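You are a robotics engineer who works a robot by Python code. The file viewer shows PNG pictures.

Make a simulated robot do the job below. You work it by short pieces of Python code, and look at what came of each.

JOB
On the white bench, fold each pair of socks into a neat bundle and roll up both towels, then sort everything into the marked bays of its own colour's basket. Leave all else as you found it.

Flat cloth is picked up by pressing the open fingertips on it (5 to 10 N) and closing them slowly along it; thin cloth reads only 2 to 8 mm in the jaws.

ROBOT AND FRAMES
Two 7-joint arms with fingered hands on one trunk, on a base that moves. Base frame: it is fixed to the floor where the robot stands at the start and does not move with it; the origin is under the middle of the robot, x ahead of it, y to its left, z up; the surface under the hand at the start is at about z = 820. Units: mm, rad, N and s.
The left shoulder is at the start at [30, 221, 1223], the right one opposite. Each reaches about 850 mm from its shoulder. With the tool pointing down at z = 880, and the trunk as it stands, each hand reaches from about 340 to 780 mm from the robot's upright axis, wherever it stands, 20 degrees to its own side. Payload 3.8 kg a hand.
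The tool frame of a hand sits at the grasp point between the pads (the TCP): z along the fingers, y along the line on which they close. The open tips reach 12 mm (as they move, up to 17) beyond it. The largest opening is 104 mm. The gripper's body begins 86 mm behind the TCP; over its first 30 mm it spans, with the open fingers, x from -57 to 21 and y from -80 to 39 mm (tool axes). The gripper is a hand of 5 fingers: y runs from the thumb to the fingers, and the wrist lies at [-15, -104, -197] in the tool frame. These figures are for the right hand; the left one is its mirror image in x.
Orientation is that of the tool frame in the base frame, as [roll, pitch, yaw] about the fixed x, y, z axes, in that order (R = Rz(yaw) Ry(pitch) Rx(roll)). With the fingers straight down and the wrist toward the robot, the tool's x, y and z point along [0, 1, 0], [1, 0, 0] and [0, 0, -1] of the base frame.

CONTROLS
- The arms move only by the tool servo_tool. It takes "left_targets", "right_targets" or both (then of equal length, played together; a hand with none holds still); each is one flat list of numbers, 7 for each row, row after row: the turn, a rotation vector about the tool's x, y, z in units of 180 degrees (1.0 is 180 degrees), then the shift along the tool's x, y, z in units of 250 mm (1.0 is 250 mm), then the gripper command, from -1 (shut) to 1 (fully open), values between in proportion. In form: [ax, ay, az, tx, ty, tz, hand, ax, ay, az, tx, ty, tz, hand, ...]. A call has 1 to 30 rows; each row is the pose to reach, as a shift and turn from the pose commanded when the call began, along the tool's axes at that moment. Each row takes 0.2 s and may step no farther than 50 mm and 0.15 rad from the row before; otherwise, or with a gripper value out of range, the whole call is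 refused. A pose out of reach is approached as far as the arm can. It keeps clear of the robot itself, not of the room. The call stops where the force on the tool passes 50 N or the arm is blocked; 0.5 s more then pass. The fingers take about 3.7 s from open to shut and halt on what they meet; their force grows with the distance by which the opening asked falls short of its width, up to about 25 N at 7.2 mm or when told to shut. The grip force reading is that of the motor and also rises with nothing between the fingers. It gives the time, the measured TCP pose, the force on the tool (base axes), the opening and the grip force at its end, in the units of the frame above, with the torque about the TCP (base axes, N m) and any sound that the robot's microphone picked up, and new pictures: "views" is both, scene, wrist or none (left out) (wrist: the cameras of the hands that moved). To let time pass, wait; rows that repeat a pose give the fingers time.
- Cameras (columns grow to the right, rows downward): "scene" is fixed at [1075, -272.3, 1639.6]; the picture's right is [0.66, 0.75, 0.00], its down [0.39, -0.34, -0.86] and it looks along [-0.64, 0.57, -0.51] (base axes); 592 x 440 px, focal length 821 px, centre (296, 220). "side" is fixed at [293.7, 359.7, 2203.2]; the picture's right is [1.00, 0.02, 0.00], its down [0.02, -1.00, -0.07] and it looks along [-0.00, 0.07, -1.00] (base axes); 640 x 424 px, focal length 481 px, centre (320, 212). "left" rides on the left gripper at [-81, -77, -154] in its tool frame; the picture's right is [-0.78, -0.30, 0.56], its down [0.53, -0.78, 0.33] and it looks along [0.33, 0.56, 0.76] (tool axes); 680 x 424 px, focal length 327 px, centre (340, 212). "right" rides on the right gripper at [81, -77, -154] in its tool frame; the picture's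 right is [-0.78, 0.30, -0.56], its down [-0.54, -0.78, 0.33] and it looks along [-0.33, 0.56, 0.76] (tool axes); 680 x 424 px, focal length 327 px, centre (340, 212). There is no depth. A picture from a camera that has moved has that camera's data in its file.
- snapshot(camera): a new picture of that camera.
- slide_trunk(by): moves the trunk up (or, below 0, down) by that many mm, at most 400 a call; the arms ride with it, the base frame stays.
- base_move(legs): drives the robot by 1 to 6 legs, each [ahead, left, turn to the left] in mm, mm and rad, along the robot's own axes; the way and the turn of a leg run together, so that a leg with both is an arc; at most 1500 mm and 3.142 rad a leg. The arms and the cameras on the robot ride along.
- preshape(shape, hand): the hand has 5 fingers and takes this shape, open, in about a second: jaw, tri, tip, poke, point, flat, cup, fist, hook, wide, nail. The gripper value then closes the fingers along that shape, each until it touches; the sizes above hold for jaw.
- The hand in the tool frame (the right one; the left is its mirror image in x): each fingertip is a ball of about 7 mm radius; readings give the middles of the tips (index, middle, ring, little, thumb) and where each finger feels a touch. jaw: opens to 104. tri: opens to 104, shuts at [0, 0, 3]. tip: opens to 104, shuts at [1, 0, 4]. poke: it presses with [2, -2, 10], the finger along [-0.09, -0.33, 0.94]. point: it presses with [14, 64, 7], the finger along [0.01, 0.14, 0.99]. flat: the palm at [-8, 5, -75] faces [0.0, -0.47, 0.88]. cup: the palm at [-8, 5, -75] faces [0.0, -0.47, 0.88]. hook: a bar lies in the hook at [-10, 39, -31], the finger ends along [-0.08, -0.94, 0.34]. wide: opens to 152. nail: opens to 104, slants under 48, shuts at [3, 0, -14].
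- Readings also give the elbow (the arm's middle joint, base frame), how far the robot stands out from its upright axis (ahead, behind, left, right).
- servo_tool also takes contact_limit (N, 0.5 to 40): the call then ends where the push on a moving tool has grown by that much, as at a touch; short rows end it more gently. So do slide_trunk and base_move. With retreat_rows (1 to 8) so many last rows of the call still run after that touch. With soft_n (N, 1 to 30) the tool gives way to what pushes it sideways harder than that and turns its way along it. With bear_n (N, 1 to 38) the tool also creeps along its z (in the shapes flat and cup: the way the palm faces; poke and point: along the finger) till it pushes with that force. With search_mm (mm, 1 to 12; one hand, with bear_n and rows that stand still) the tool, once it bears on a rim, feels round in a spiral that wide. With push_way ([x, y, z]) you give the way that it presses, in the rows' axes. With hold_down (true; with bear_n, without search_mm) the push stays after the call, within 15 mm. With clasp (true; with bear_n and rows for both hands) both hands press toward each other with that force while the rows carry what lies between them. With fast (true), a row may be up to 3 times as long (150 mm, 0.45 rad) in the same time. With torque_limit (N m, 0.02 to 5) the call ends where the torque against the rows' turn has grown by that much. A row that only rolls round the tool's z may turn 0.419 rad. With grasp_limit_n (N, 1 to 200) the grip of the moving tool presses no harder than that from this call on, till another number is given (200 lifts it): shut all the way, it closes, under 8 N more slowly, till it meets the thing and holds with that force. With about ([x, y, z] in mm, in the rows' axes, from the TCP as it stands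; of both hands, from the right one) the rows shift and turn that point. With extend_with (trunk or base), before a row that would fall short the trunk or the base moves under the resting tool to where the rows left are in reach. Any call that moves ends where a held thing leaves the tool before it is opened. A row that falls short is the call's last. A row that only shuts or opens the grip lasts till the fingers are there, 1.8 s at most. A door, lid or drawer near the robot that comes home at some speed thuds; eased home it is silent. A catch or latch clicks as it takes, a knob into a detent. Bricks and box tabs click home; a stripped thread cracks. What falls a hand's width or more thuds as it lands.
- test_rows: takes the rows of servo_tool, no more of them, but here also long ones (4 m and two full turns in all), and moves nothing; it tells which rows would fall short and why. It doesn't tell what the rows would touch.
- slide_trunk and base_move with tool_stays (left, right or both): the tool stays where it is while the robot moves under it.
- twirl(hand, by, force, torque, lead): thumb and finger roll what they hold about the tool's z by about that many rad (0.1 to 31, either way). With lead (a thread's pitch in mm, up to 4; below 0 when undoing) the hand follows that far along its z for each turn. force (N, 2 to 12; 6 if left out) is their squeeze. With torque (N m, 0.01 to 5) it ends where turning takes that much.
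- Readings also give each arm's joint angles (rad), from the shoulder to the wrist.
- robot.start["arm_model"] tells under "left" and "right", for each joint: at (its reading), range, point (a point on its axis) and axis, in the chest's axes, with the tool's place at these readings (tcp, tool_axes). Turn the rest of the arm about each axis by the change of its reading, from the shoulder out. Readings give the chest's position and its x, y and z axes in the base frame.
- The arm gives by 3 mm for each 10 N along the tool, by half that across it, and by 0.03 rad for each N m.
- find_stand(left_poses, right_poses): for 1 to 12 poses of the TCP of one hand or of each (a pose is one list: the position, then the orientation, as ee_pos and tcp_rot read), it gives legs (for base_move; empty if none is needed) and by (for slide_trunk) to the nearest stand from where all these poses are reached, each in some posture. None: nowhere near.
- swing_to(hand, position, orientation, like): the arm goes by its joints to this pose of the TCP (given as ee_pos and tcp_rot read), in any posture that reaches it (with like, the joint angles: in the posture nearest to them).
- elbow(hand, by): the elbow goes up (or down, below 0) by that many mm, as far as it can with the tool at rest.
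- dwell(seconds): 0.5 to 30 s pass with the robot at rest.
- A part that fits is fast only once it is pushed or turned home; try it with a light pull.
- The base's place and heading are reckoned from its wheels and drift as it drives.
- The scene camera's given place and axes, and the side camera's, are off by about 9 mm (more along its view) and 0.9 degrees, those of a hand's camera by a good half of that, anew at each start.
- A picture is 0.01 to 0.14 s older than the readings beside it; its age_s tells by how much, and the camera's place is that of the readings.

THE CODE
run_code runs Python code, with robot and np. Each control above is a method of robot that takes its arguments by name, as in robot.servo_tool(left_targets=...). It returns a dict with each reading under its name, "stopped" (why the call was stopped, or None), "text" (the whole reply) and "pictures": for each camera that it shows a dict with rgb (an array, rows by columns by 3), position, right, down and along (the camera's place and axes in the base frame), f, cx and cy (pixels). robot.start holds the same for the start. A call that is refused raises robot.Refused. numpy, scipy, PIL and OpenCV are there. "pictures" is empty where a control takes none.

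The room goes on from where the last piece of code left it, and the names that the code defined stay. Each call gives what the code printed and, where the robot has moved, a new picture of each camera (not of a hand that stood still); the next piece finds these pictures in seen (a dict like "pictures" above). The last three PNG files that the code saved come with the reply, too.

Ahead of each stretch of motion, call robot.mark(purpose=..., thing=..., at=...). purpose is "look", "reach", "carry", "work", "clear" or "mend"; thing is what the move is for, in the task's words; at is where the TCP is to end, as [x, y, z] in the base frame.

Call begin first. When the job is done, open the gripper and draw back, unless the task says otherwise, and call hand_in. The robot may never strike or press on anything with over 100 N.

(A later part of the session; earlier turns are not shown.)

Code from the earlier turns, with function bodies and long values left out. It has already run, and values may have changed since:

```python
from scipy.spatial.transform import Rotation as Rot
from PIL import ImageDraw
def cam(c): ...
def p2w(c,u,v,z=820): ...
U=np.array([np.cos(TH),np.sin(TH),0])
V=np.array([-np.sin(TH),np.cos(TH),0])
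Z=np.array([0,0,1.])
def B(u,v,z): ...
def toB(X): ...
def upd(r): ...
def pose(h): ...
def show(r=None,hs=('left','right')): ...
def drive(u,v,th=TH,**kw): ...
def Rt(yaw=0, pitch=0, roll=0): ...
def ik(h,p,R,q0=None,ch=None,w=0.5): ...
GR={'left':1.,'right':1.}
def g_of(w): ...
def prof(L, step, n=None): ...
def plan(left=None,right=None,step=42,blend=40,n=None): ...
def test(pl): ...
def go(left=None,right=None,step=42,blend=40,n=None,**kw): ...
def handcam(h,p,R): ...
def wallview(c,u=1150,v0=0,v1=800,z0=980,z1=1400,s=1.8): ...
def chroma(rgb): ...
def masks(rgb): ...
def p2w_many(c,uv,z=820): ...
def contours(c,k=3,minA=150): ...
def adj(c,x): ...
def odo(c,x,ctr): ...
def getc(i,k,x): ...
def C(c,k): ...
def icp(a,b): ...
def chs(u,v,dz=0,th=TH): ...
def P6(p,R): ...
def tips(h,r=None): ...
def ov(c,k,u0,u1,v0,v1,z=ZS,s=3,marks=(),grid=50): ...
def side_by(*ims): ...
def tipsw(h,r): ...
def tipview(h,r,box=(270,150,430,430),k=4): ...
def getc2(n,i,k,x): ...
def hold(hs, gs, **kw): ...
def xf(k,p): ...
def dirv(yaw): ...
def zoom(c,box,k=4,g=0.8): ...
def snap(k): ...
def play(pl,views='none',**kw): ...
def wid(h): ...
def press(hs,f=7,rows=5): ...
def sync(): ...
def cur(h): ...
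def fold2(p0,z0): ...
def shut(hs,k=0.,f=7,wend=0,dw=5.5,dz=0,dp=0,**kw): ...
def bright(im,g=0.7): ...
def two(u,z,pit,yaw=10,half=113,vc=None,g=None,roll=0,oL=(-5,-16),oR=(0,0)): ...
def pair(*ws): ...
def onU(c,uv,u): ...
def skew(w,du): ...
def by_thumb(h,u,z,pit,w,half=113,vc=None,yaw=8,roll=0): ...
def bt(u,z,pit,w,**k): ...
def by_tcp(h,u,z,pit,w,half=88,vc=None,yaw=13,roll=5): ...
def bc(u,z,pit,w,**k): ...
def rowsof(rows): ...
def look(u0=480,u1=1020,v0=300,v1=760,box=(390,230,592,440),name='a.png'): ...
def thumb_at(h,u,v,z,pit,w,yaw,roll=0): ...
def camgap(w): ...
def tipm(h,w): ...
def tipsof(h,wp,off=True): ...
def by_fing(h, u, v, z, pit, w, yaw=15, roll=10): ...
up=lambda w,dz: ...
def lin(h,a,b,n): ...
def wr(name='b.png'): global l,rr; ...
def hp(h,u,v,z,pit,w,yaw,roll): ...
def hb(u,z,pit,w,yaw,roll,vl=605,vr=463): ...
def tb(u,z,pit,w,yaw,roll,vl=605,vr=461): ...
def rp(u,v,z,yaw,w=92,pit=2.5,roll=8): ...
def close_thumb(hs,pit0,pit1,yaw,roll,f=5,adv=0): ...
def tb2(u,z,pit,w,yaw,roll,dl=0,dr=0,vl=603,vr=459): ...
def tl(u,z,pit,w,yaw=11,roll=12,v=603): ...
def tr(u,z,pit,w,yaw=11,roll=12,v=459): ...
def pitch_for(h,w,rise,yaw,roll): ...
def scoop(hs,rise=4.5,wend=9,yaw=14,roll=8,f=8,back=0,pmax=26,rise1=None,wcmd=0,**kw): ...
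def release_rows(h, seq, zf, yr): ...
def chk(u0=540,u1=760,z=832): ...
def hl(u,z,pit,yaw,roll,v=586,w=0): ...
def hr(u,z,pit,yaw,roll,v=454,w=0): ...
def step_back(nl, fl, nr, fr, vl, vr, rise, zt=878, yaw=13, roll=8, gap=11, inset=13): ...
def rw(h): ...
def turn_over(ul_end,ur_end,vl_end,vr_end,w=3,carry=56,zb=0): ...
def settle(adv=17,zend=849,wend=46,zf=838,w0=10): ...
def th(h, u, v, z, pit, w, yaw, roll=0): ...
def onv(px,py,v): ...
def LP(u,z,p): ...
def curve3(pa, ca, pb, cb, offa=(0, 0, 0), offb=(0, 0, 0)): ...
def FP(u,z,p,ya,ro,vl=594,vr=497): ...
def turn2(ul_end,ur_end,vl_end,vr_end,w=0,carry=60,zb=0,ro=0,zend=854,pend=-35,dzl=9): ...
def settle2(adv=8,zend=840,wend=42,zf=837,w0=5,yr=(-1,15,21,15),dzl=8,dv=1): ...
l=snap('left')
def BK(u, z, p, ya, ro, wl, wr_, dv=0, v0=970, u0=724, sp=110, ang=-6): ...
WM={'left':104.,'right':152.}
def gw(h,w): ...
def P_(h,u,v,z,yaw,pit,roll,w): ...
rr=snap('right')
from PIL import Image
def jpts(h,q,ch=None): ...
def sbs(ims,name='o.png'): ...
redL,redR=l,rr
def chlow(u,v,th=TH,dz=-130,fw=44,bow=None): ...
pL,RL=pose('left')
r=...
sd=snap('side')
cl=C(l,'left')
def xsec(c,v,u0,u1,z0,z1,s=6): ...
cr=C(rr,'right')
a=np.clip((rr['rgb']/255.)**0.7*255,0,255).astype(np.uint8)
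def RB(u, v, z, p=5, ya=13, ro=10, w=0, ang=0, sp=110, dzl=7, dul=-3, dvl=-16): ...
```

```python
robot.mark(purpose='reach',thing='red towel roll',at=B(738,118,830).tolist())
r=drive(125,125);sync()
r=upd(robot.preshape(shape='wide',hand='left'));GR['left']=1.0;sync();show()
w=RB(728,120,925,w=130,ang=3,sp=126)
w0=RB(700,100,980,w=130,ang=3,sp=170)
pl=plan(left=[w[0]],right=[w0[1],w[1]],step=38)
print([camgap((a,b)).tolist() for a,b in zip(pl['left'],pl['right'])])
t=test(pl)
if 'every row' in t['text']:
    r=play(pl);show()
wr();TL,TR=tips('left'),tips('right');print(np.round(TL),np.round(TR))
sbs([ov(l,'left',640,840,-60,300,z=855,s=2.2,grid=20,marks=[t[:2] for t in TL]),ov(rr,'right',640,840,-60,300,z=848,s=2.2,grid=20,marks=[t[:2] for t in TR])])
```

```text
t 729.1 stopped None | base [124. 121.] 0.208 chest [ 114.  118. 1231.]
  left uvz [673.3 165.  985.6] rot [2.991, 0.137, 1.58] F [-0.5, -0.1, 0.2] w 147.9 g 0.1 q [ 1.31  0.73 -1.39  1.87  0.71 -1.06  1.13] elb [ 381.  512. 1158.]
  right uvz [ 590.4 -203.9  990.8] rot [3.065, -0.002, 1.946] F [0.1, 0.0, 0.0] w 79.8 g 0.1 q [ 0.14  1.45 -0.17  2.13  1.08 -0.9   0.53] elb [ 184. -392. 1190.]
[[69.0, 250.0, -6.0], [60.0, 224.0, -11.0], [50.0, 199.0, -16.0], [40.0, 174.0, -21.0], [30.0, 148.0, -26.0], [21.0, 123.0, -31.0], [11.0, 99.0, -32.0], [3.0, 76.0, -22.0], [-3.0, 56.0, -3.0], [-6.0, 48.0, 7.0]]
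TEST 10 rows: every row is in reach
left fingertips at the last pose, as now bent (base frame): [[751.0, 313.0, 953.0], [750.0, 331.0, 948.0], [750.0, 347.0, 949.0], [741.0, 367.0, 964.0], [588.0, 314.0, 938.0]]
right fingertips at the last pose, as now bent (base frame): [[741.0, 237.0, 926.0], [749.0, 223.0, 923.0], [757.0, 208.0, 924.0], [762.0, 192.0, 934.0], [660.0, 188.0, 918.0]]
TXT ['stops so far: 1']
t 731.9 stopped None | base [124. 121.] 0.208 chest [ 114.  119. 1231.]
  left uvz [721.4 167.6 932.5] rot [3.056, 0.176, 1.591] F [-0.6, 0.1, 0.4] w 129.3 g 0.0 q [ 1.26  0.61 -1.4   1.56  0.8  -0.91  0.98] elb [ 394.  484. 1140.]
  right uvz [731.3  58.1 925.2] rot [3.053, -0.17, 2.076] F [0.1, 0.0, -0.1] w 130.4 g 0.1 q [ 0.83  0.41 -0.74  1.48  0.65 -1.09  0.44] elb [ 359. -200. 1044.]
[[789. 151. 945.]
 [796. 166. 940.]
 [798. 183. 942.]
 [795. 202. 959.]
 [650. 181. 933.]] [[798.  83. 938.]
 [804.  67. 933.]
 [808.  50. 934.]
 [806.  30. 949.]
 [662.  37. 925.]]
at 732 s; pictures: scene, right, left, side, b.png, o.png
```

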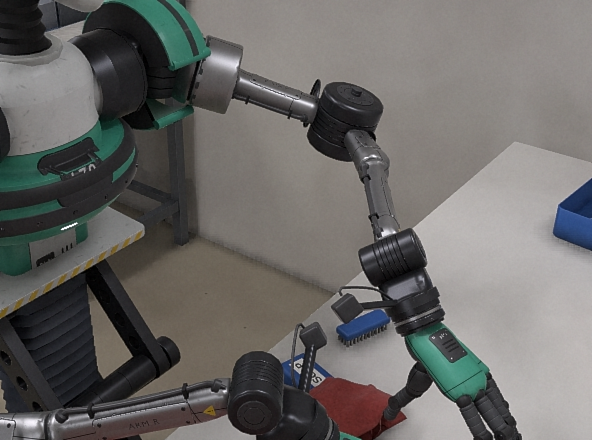

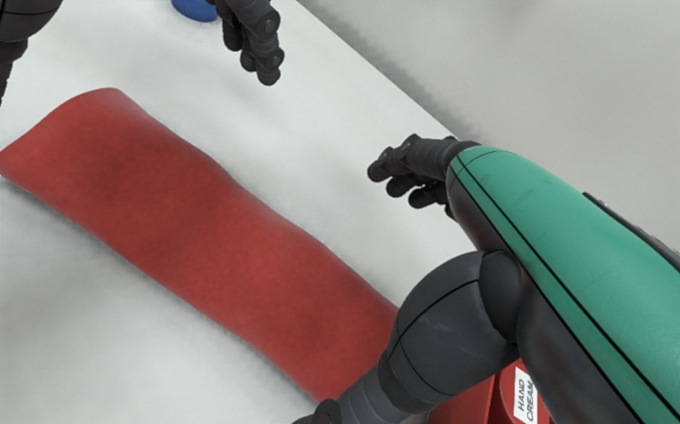

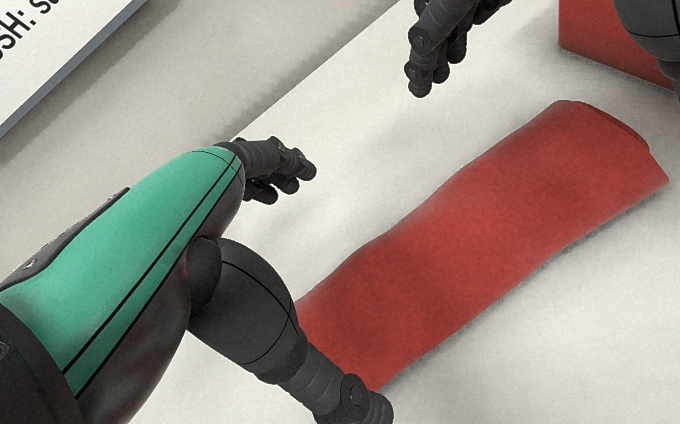

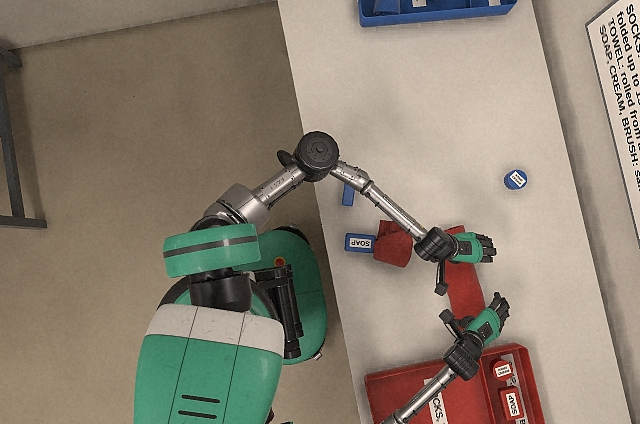

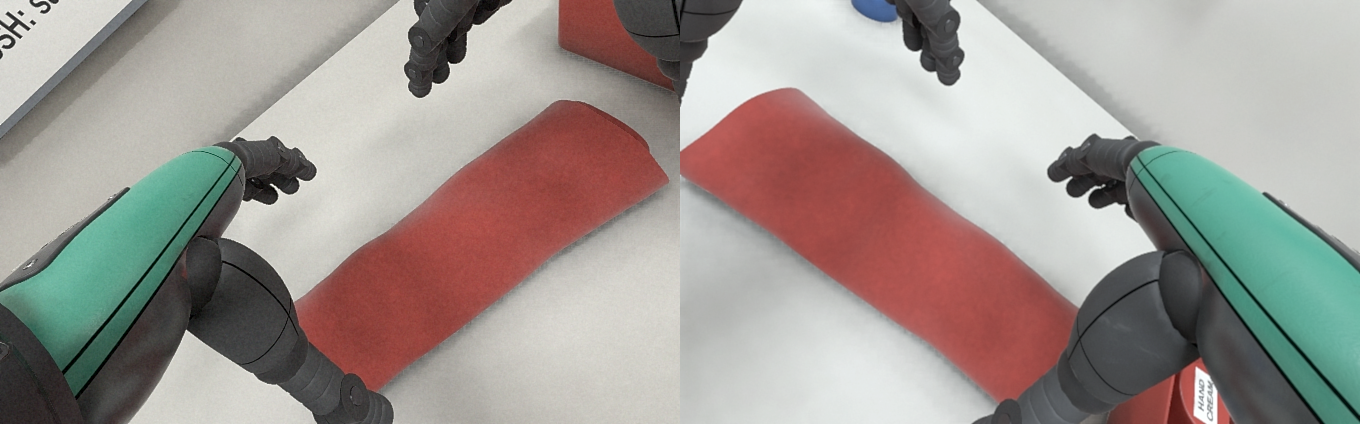

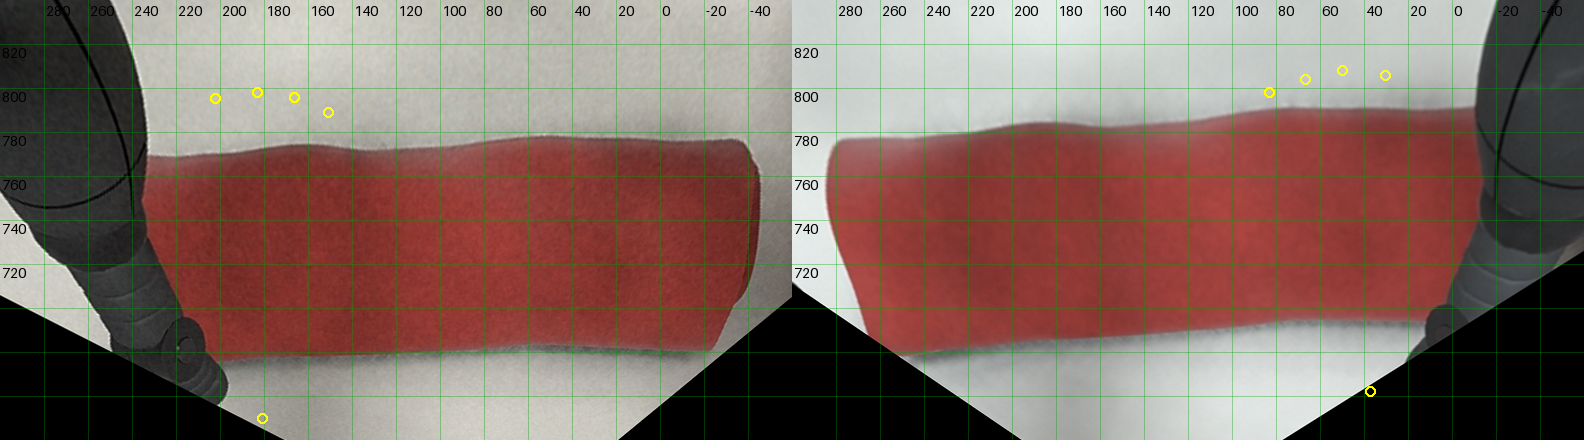

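```python
def RP(z,w,du=0,p=0):
    return ((B(725+du,170,z+6),Rt(-10,p,-10),gw('left',w)),(B(741+du,63,z),Rt(16,p,10),gw('right',w)))
print(camgap(RP(830,130)))
r=go(**pair(RP(875,130),RP(832,128)),step=24,blend=10);show()
r=press(['left','right'],f=5,rows=4);show()
print(np.round(tips('left')),np.round(tips('right')))
wr()
```

```text
[-12.  38.   6.]
TXT ['stops so far: 1']
t 733.4 stopped None | base [124. 121.] 0.208 chest [ 113.  119. 1232.]
  left uvz [725.5 169.5 837.5] rot [3.136, 0.176, 1.606] F [-0.3, -0.1, 0.2] w 130.4 g 0.0 q [ 1.16  0.5  -1.45  1.32  0.81 -0.77  0.92] elb [ 395.  453. 1109.]
  right uvz [740.1  62.8 831.6] rot [-3.141, -0.18, 2.065] F [-0.2, 0.2, 0.0] w 128.3 g 0.1 q [ 0.81  0.29 -0.79  1.18  0.67 -0.94  0.32] elb [ 362. -167. 1035.]
TXT ['stops so far: 1']
TXT ['stops so far: 1']
TXT ['stops so far: 1']
t 736.7 stopped None | base [124. 121.] 0.208 chest [ 112.  119. 1232.]
  left uvz [724.6 166.5 825.5] rot [3.129, 0.167, 1.607] F [-1.4, 0.5, 4.4] w 129.5 g 0.0 q [ 1.14  0.48 -1.46  1.29  0.78 -0.75  0.93] elb [ 395.  448. 1103.]
  right uvz [740.1  65.3 821.5] rot [3.126, -0.176, 2.066] F [-1.1, -0.5, 4.5] w 128.1 g 0.0 q [ 0.8   0.28 -0.79  1.15  0.65 -0.9   0.32] elb [ 360. -163. 1031.]
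[[792. 150. 833.]
 [798. 165. 829.]
 [800. 182. 828.]
 [798. 201. 847.]
 [654. 180. 831.]] [[807.  90. 829.]
 [813.  74. 825.]
 [817.  57. 825.]
 [816.  38. 839.]
 [672.  44. 826.]]
at 737 s; pictures: scene, right, left, side, b.png
```

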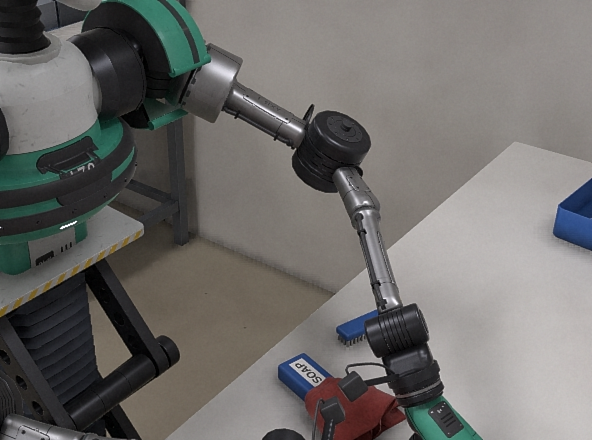

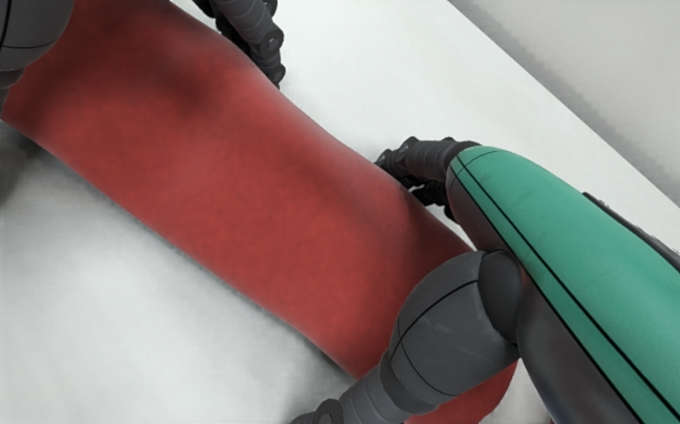

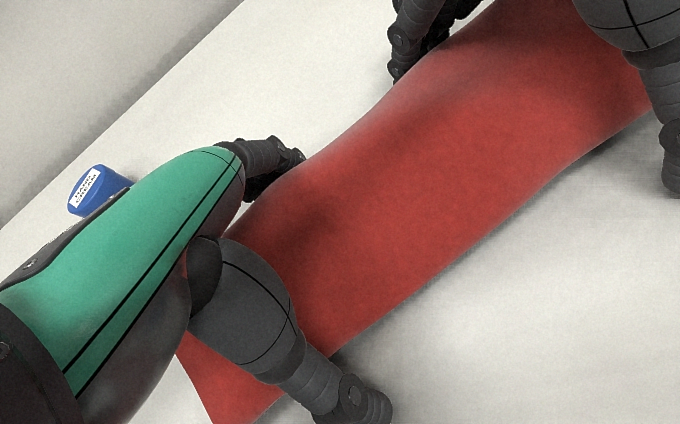

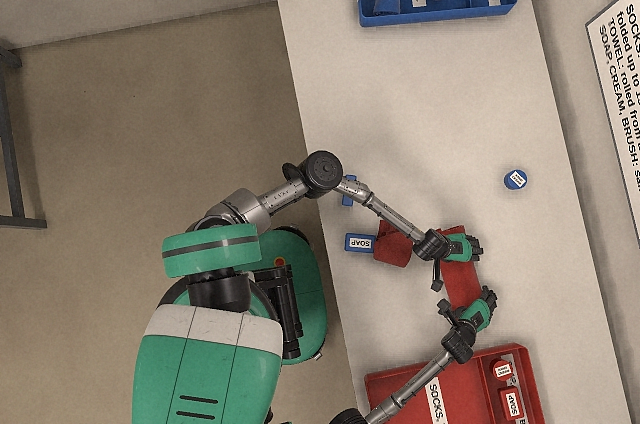

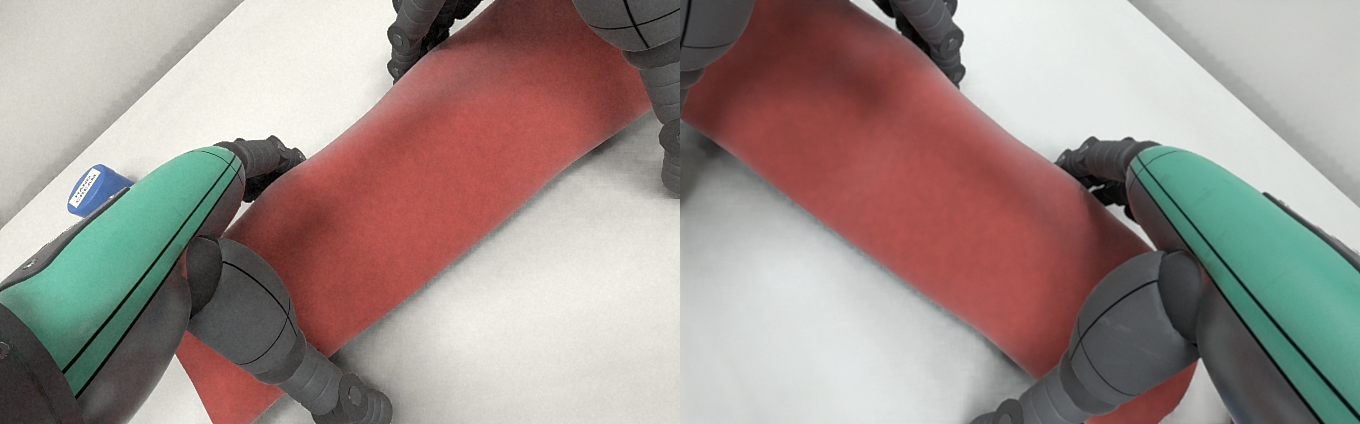

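```python
ws=list(np.arange(123,30,-7.))
pl={}
for h in('left','right'):
    p,R=cur(h);pl[h]=[(p+Z*8*min(1,(130-w)/50)**0.8,R,gw(h,w)) for w in ws]
r=play(pl,bear_n=5,grasp_limit_n=15);show()
for h in('left','right'):print(h,r.get(h+'_touch'),r[h+'_fingertips'])
wr()
```

```text
TXT ['stops so far: 1']
t 740.5 stopped None | base [124. 121.] 0.208 chest [ 112.  119. 1232.]
  left uvz [726.2 165.6 833.7] rot [3.133, 0.171, 1.604] F [2.4, -1.2, 6.4] w 30.6 g 1.3 q [ 1.15  0.48 -1.45  1.3   0.79 -0.77  0.92] elb [ 396.  448. 1106.]
  right uvz [741.   66.6 829.3] rot [3.131, -0.178, 2.068] F [1.2, 3.2, 5.8] w 31.5 g 2.4 q [ 0.81  0.28 -0.79  1.17  0.66 -0.92  0.32] elb [ 362. -164. 1034.]
left [None, [14.2, 19.7, 10.9], None, None, None] [[-5.7, 23.0, 4.2], [11.0, 21.3, 2.6], [27.4, 18.4, 1.2], [42.4, 18.7, -11.8], [-0.4, -19.2, 2.9]]
right [None, [-15.8, 21.0, 11.9], [-31.0, 18.5, 7.7], None, None] [[5.6, 21.7, 3.9], [-11.0, 22.5, 3.3], [-27.4, 18.9, 0.1], [-43.5, 19.8, -11.5], [1.0, -21.2, 2.1]]
at 741 s; pictures: scene, right, left, side, b.png
```

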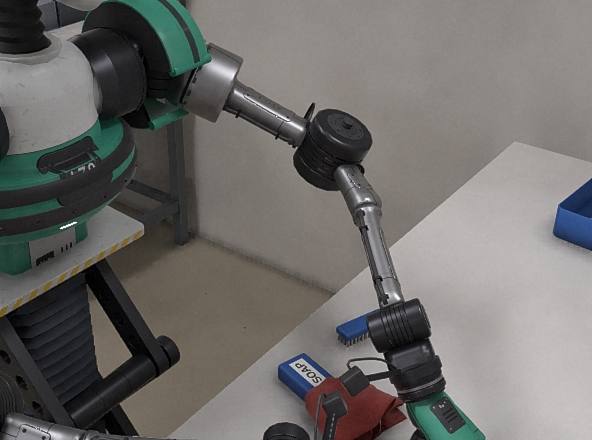

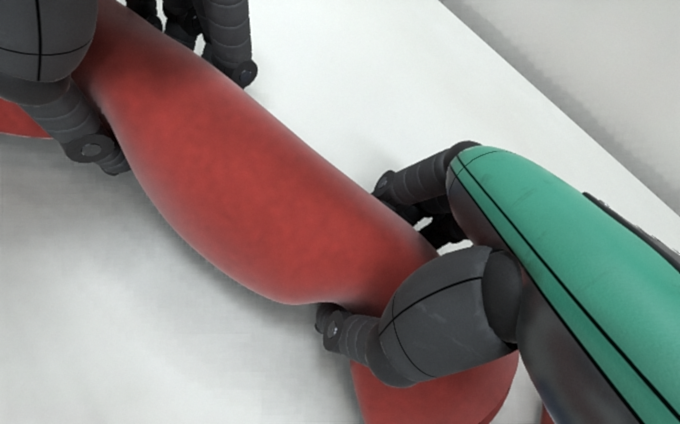

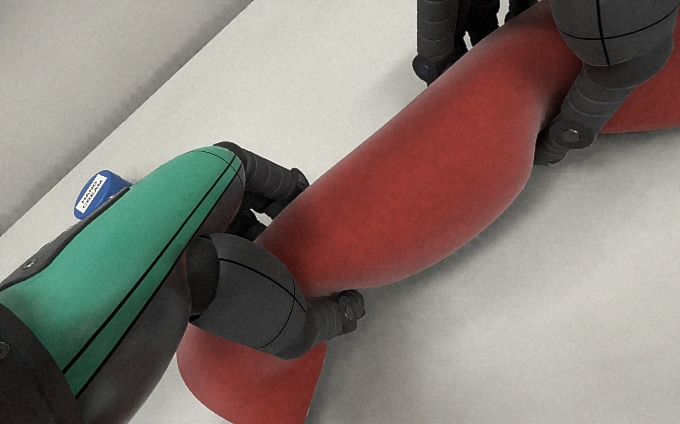

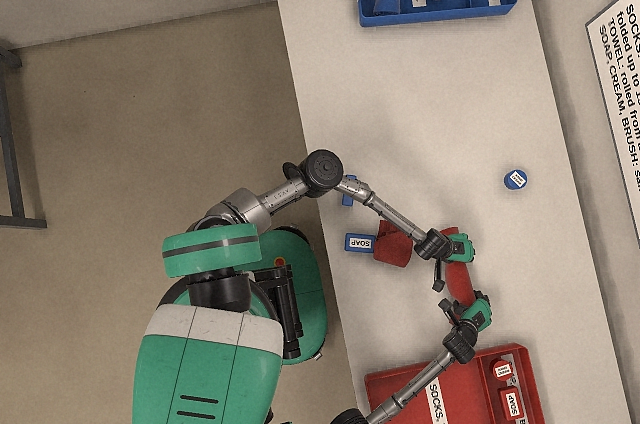

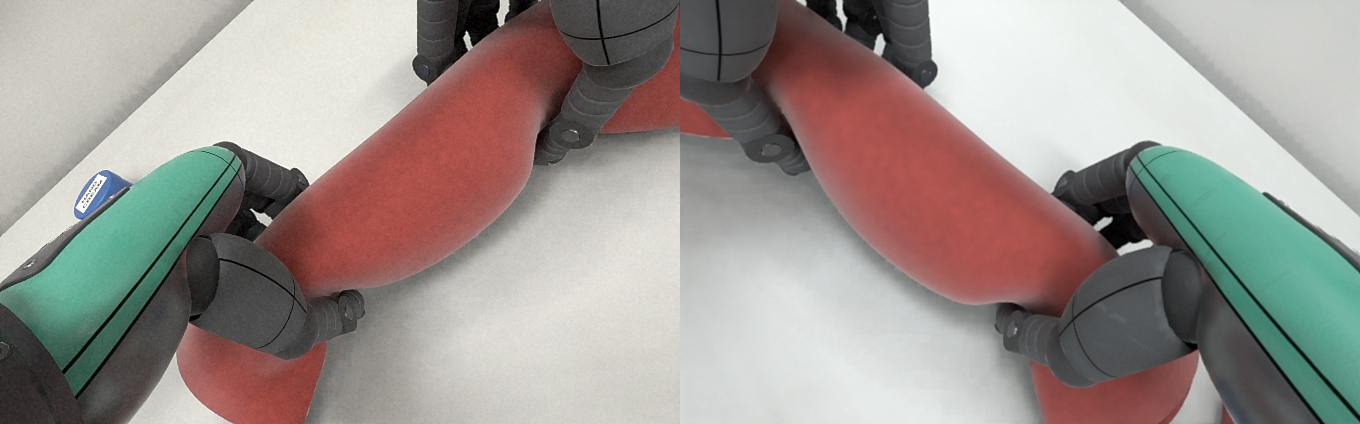

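```python
r=hold(['left','right'],[gw('right',24),gw('right',17),gw('right',10),-1],bear_n=4,grasp_limit_n=15);show()
robot.mark(purpose='carry',thing='red towel roll',at=B(506,-249,853).tolist())
sync()
def up2(dz,du=0,dv=0):
    return tuple((pose(h)[0]+B(du,dv,dz),pose(h)[1],-1) for h in('left','right'))
r=go(**pair(up2(90)),step=18);show()
wr()
```

```text
TXT ['stops so far: 1']
t 742.2 stopped None | base [124. 121.] 0.208 chest [ 113.  119. 1232.]
  left uvz [725.3 165.7 834.4] rot [3.135, 0.173, 1.605] F [1.8, -2.1, 5.3] w 22.1 g 15.2 q [ 1.15  0.48 -1.45  1.3   0.8  -0.77  0.91] elb [ 396.  449. 1106.]
  right uvz [740.8  66.9 829.8] rot [3.133, -0.178, 2.068] F [0.6, 3.1, 4.8] w 21.2 g 14.8 q [ 0.81  0.28 -0.79  1.17  0.66 -0.92  0.32] elb [ 363. -164. 1034.]
TXT ['stops so far: 1']
t 744.0 stopped None | base [124. 121.] 0.208 chest [ 114.  119. 1232.]
  left uvz [725.3 166.6 921.1] rot [3.136, 0.175, 1.603] F [0.3, -2.3, -0.1] w 21.2 g 14.9 q [ 1.25  0.56 -1.37  1.46  0.88 -0.95  0.89] elb [ 401.  469. 1136.]
  right uvz [741.   66.4 916.1] rot [3.141, -0.18, 2.063] F [-0.8, 2.7, -0.7] w 19.8 g 15.3 q [ 0.89  0.32 -0.74  1.33  0.68 -1.14  0.38] elb [ 374. -177. 1053.]
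at 744 s; pictures: scene, right, left, side, b.png
```

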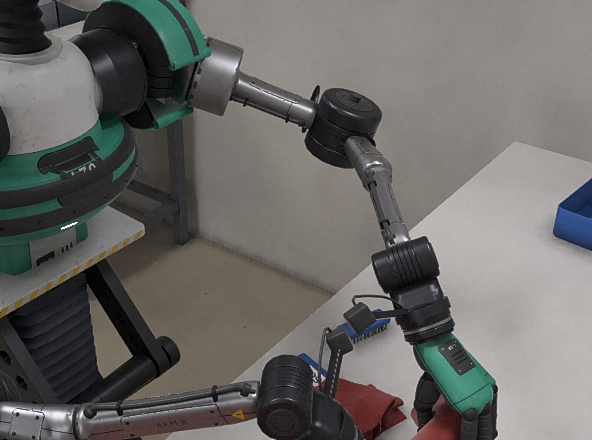

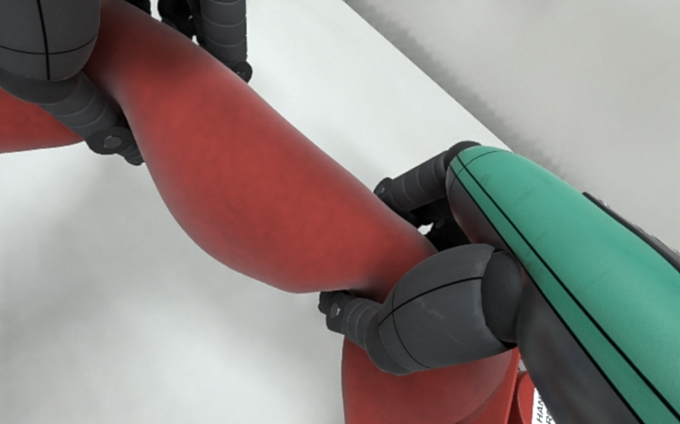

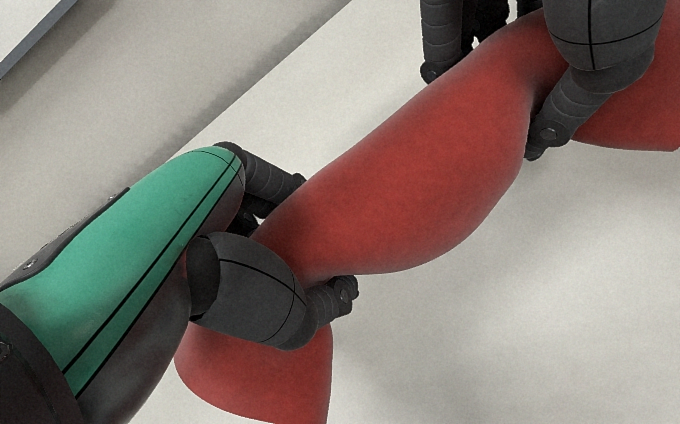

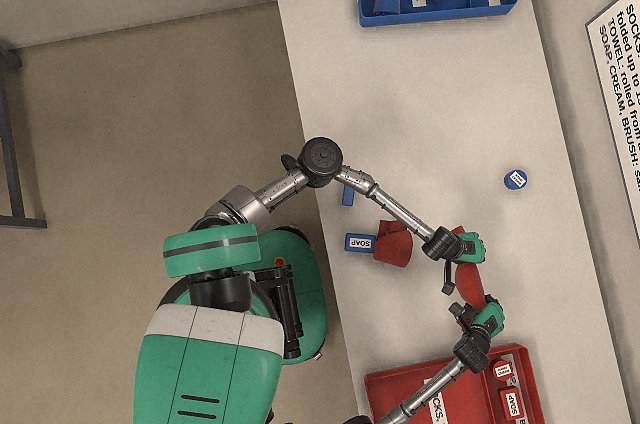

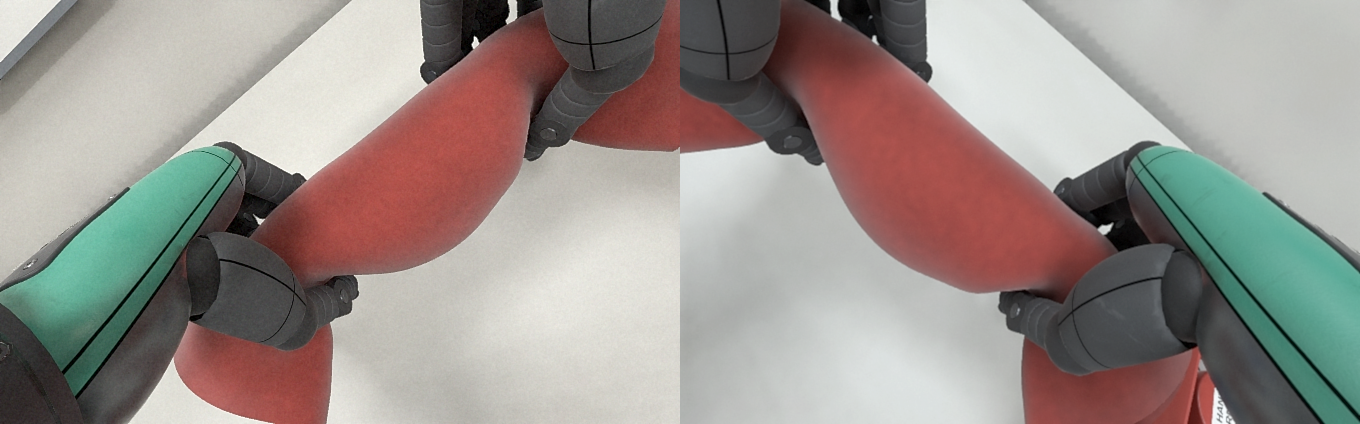

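```python
pL,RL=pose('left');pR,RR_=pose('right')
dL=toB(pL)-toB(pR)+np.array([0,-2.5,0]);print(dL)
def RC(u,v,z,rot=-2,wl=0,wr_=0,p=0):
    M=Rot.from_rotvec(Z*np.radians(rot)).as_matrix();Mp=Rot.from_rotvec(-V*np.radians(p)).as_matrix()
    return ((B(u,v,z)+M@B(*dL),M@Mp@RL,gw('left',wl)),(B(u,v,z),M@Mp@RR_,gw('right',wr_)))
pl=plan(**pair(RC(725,62,980,0),RC(585,-53,985)),step=30,blend=30)
t=test(pl)
if 'every row' in t['text']:
    r=play(pl);show()
    if not r['stopped'] and min(rw('left'),rw('right'))>10:
        r=drive(80,-135);sync();show()
wr()
sbs([ov(l,'left',380,780,-460,-40,z=830,s=1.8,grid=20),ov(rr,'right',380,780,-460,-40,z=824,s=1.8,grid=20)])
sbs([ov(l,'left',380,780,-460,-40,z=901,s=1.8,grid=20),ov(rr,'right',380,780,-460,-40,z=895,s=1.8,grid=20)],'o2.png')
```

```text
[-15.76136969  97.68662199   5.        ]
TEST 10 rows: every row is in reach
left fingertips at the last pose, as now bent (base frame): [[569.0, 158.0, 984.0], [568.0, 175.0, 981.0], [566.0, 192.0, 981.0], [566.0, 208.0, 992.0], [540.0, 163.0, 986.0]]
right fingertips at the last pose, as now bent (base frame): [[595.0, 83.0, 980.0], [601.0, 68.0, 978.0], [607.0, 52.0, 977.0], [614.0, 36.0, 987.0], [569.0, 67.0, 982.0]]
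TXT ['stops so far: 1']
t 747.0 stopped None | base [124. 121.] 0.208 chest [ 114.  118. 1231.]
  left uvz [573.1  46.6 986.8] rot [3.138, 0.175, 1.572] F [-0.2, 0.1, -0.5] w 15.4 g 6.7 q [ 1.32  0.44 -1.42  1.95  0.74 -1.34  1.35] elb [ 419.  438. 1148.]
  right uvz [584.3 -53.2 982.7] rot [-3.135, -0.182, 2.022] F [-0.1, 0.3, -0.6] w 18.6 g 7.0 q [ 0.48  0.89 -0.43  2.15  0.9  -1.32  0.58] elb [ 255. -322. 1064.]
t 749.9 stopped None | base [  77. -138.] 0.211 chest [  69. -137. 1231.]
  left uvz [ 528.5 -206.6  986.8] rot [3.138, 0.174, 1.576] F [-0.2, 0.0, -0.3] w 15.4 g 6.7 q [ 1.32  0.44 -1.42  1.95  0.74 -1.34  1.35] elb [ 372.  185. 1148.]
  right uvz [ 540.3 -306.3  983.1] rot [-3.137, -0.18, 2.025] F [0.2, 0.3, -0.5] w 18.6 g 7.2 q [ 0.49  0.89 -0.43  2.15  0.9  -1.32  0.58] elb [ 213. -578. 1064.]
at 750 s; pictures: scene, right, left, side, b.png, o.png, o2.png
```

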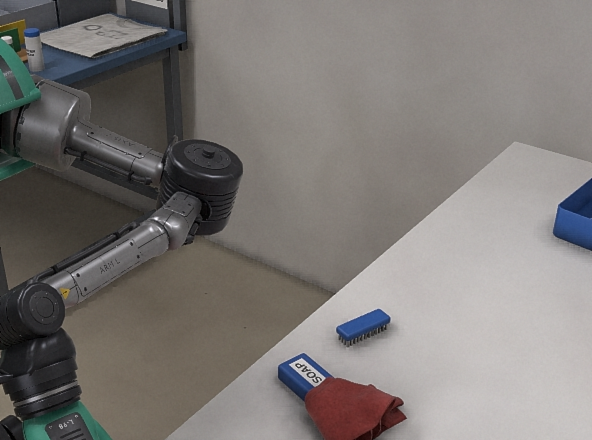

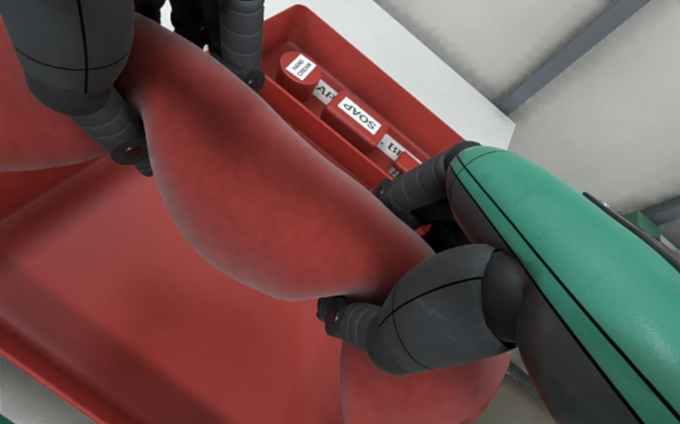

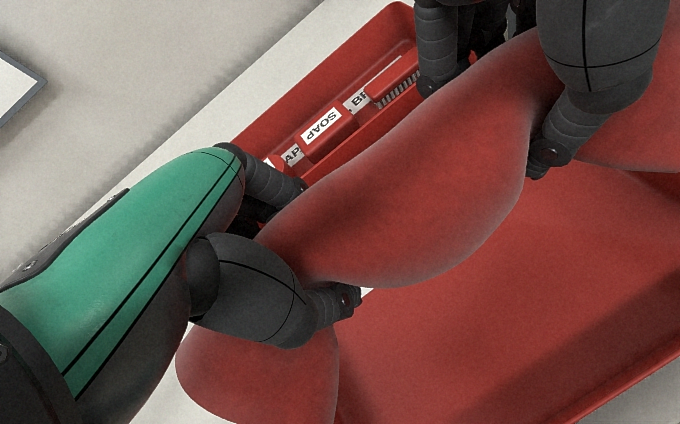

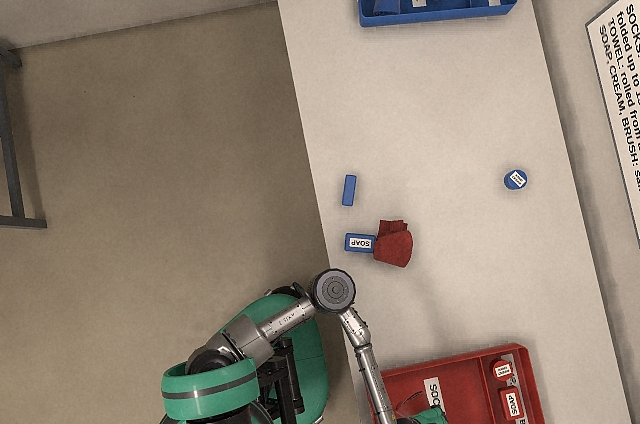

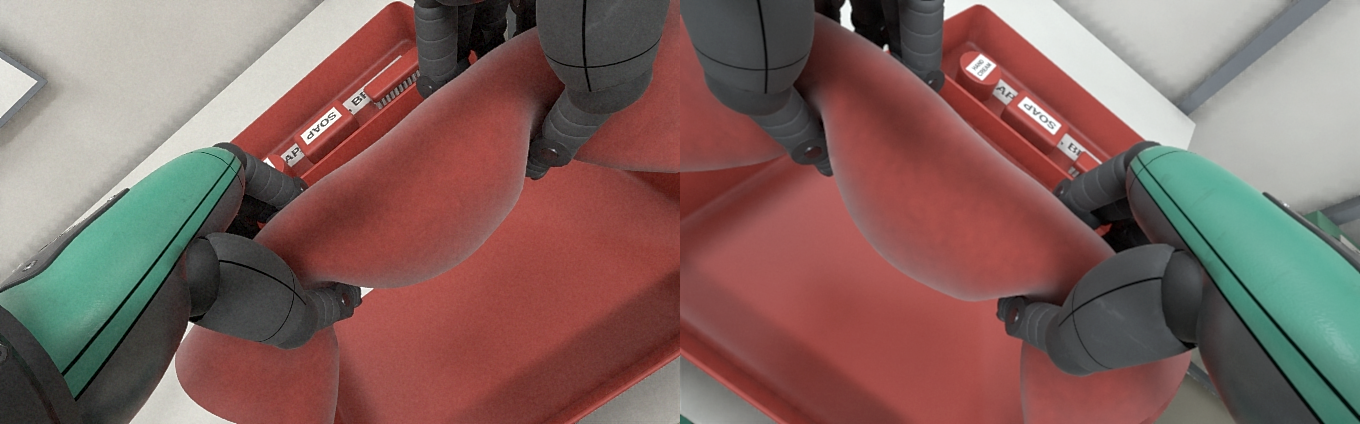

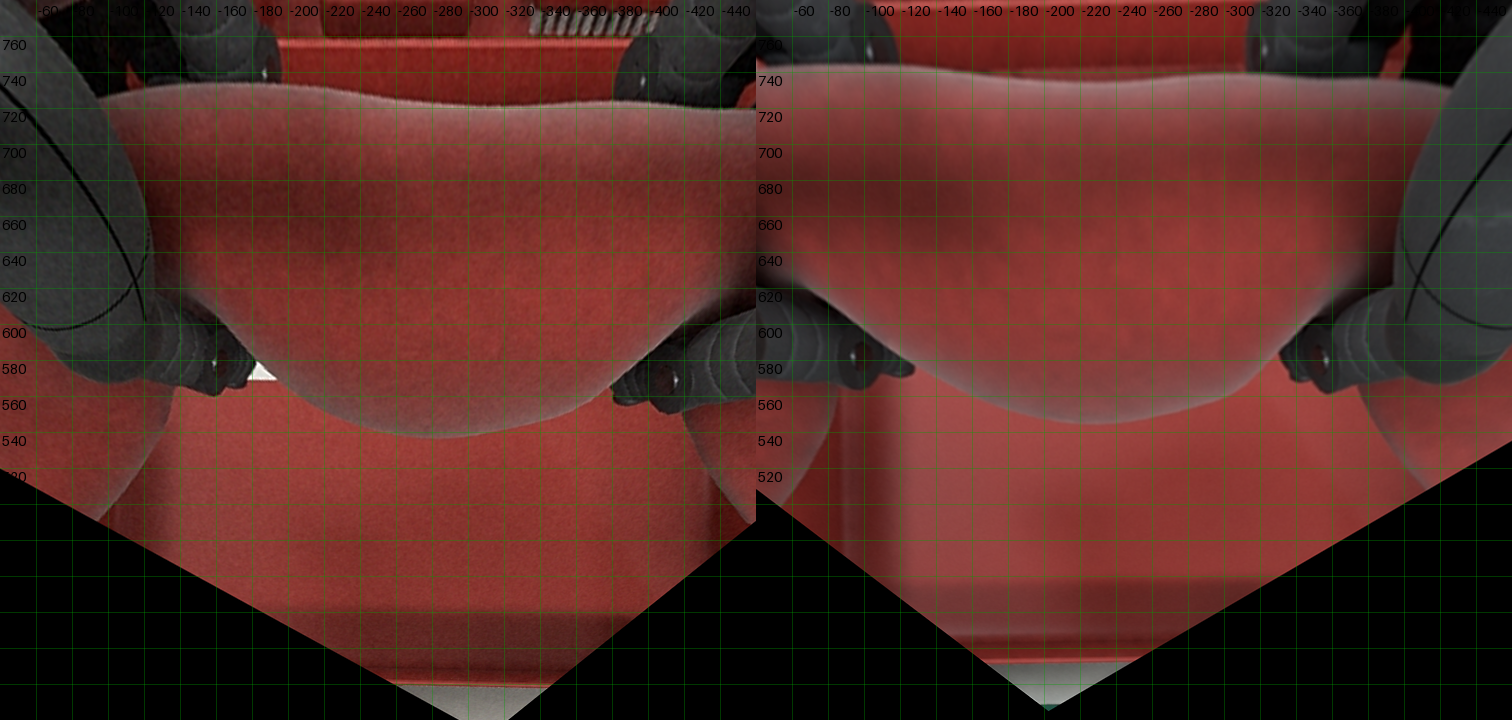

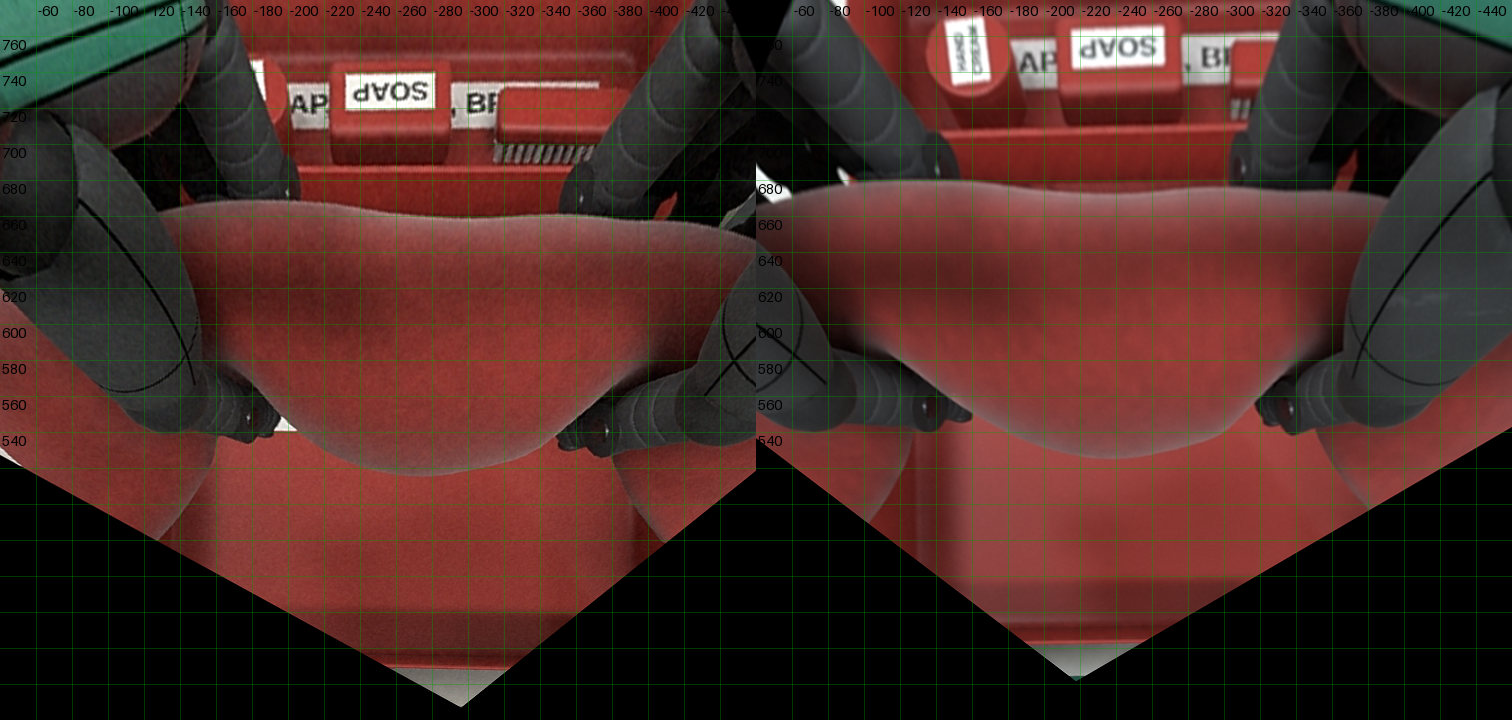

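```python
r=go(**pair(RC(540,-310,930),RC(524,-310,862),RC(520,-310,846)),step=18,blend=20);show()
wr()
```

```text
TXT ['stops so far: 1']
t 752.0 stopped None | base [  77. -138.] 0.211 chest [  69. -137. 1231.]
  left uvz [ 507.4 -211.7  851. ] rot [3.136, 0.176, 1.573] F [-0.2, 0.1, -0.3] w 15.4 g 7.3 q [ 1.1   0.42 -1.58  1.84  0.43 -1.16  1.45] elb [ 347.  178. 1087.]
  right uvz [ 519.7 -310.6  846.3] rot [-3.136, -0.182, 2.029] F [0.0, 0.3, -0.7] w 18.6 g 7.0 q [ 0.2   0.88 -0.51  2.04  0.69 -0.99  0.53] elb [ 163. -575. 1038.]
at 752 s; pictures: scene, right, left, side, b.png
```

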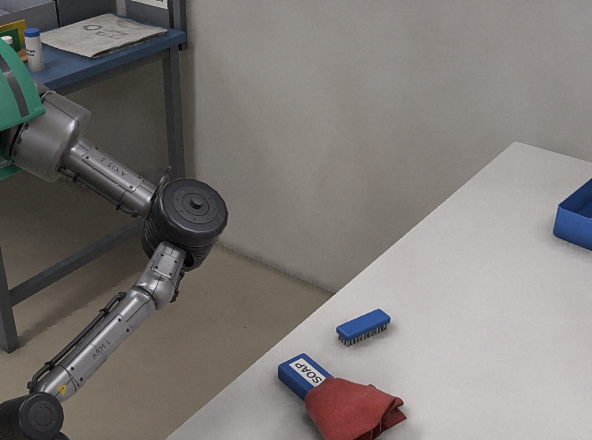

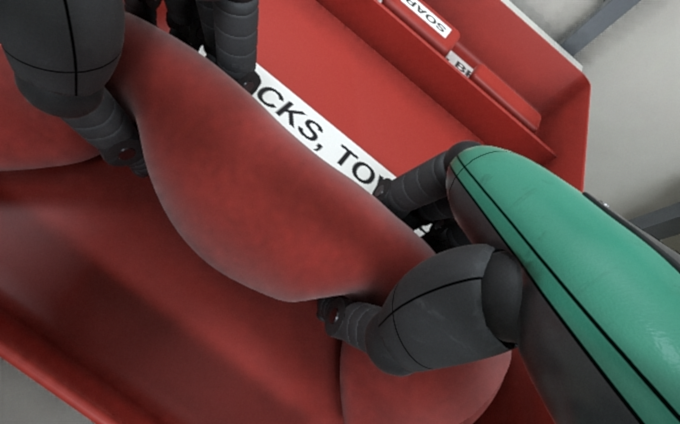

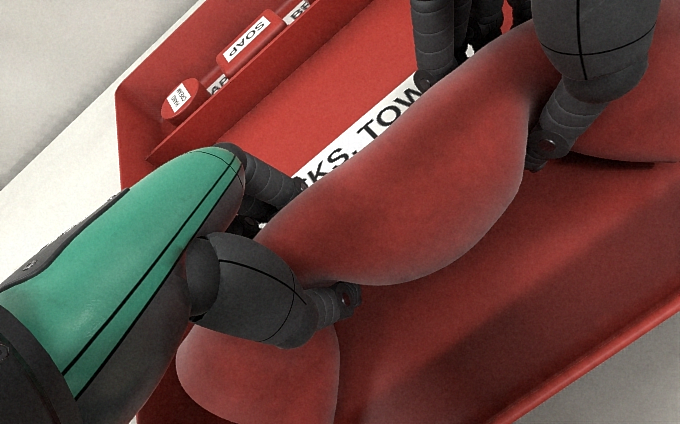

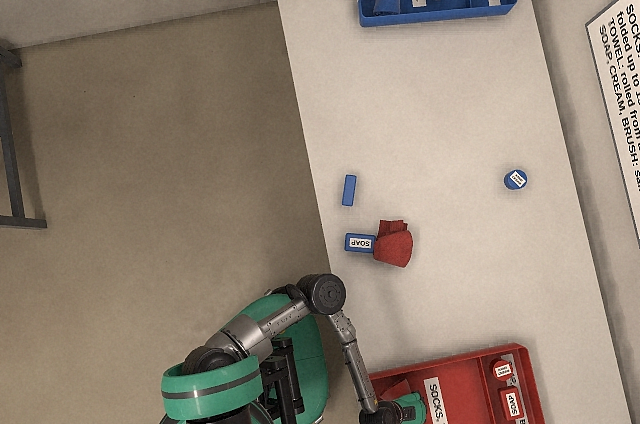

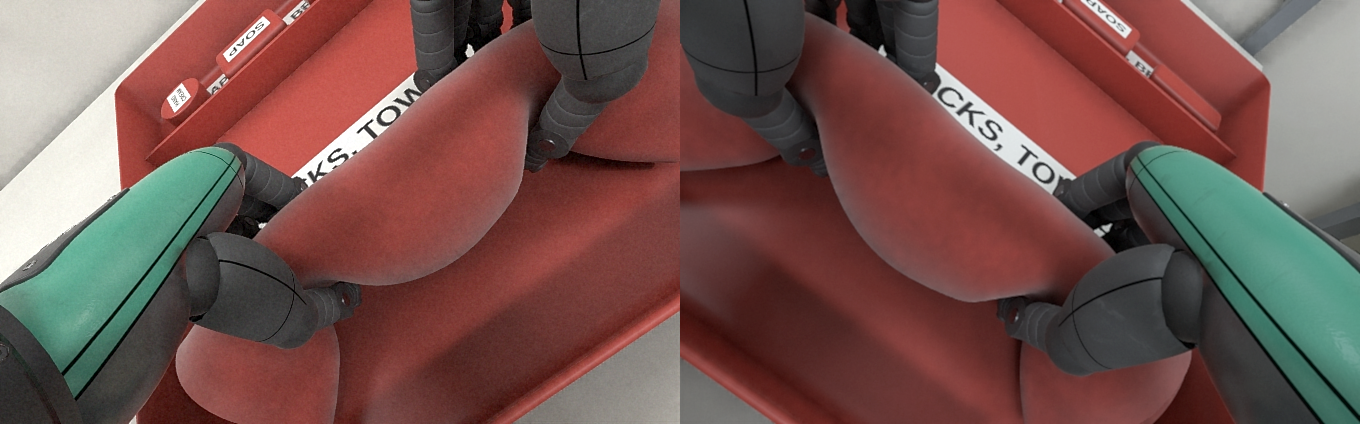

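```python
r=go(**pair(RC(518,-310,836)),step=6,contact_limit=4);show()
robot.mark(purpose='clear',thing='red towel roll',at=B(540,-310,975).tolist())
sync()
r=hold(['left','right'],[gw('right',w) for w in (26,36,46,56,66,76,86,96,106)]);show()
for h in('left','right'):print(h,r.get(h+'_touch'))
wr()
```

```text
TXT ['stops so far: 1']
t 753.2 stopped None | base [  77. -138.] 0.211 chest [  69. -137. 1231.]
  left uvz [ 505.4 -212.3  842.3] rot [3.136, 0.176, 1.565] F [-0.2, 0.3, 1.7] w 15.4 g 6.4 q [ 1.1   0.42 -1.61  1.83  0.42 -1.13  1.46] elb [ 348.  177. 1086.]
  right uvz [ 518.2 -309.2  836. ] rot [3.136, -0.178, 2.029] F [0.1, -0.1, 0.5] w 18.6 g 6.2 q [ 0.18  0.87 -0.52  2.03  0.65 -0.96  0.54] elb [ 158. -572. 1035.]
TXT ['stops so far: 1']
t 758.1 stopped None | base [  77. -138.] 0.211 chest [  69. -137. 1231.]
  left uvz [ 505.6 -212.5  841.1] rot [3.138, 0.178, 1.567] F [-0.4, -0.1, 0.2] w 104.0 g 0.1 q [ 1.1   0.42 -1.61  1.82  0.42 -1.13  1.46] elb [ 346.  177. 1086.]
  right uvz [ 518.1 -309.2  835.7] rot [3.136, -0.178, 2.029] F [-0.2, 0.3, -0.3] w 105.3 g 0.1 q [ 0.18  0.87 -0.52  2.03  0.65 -0.96  0.54] elb [ 158. -572. 1035.]
left None
right None
at 758 s; pictures: scene, right, left, side, b.png
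```

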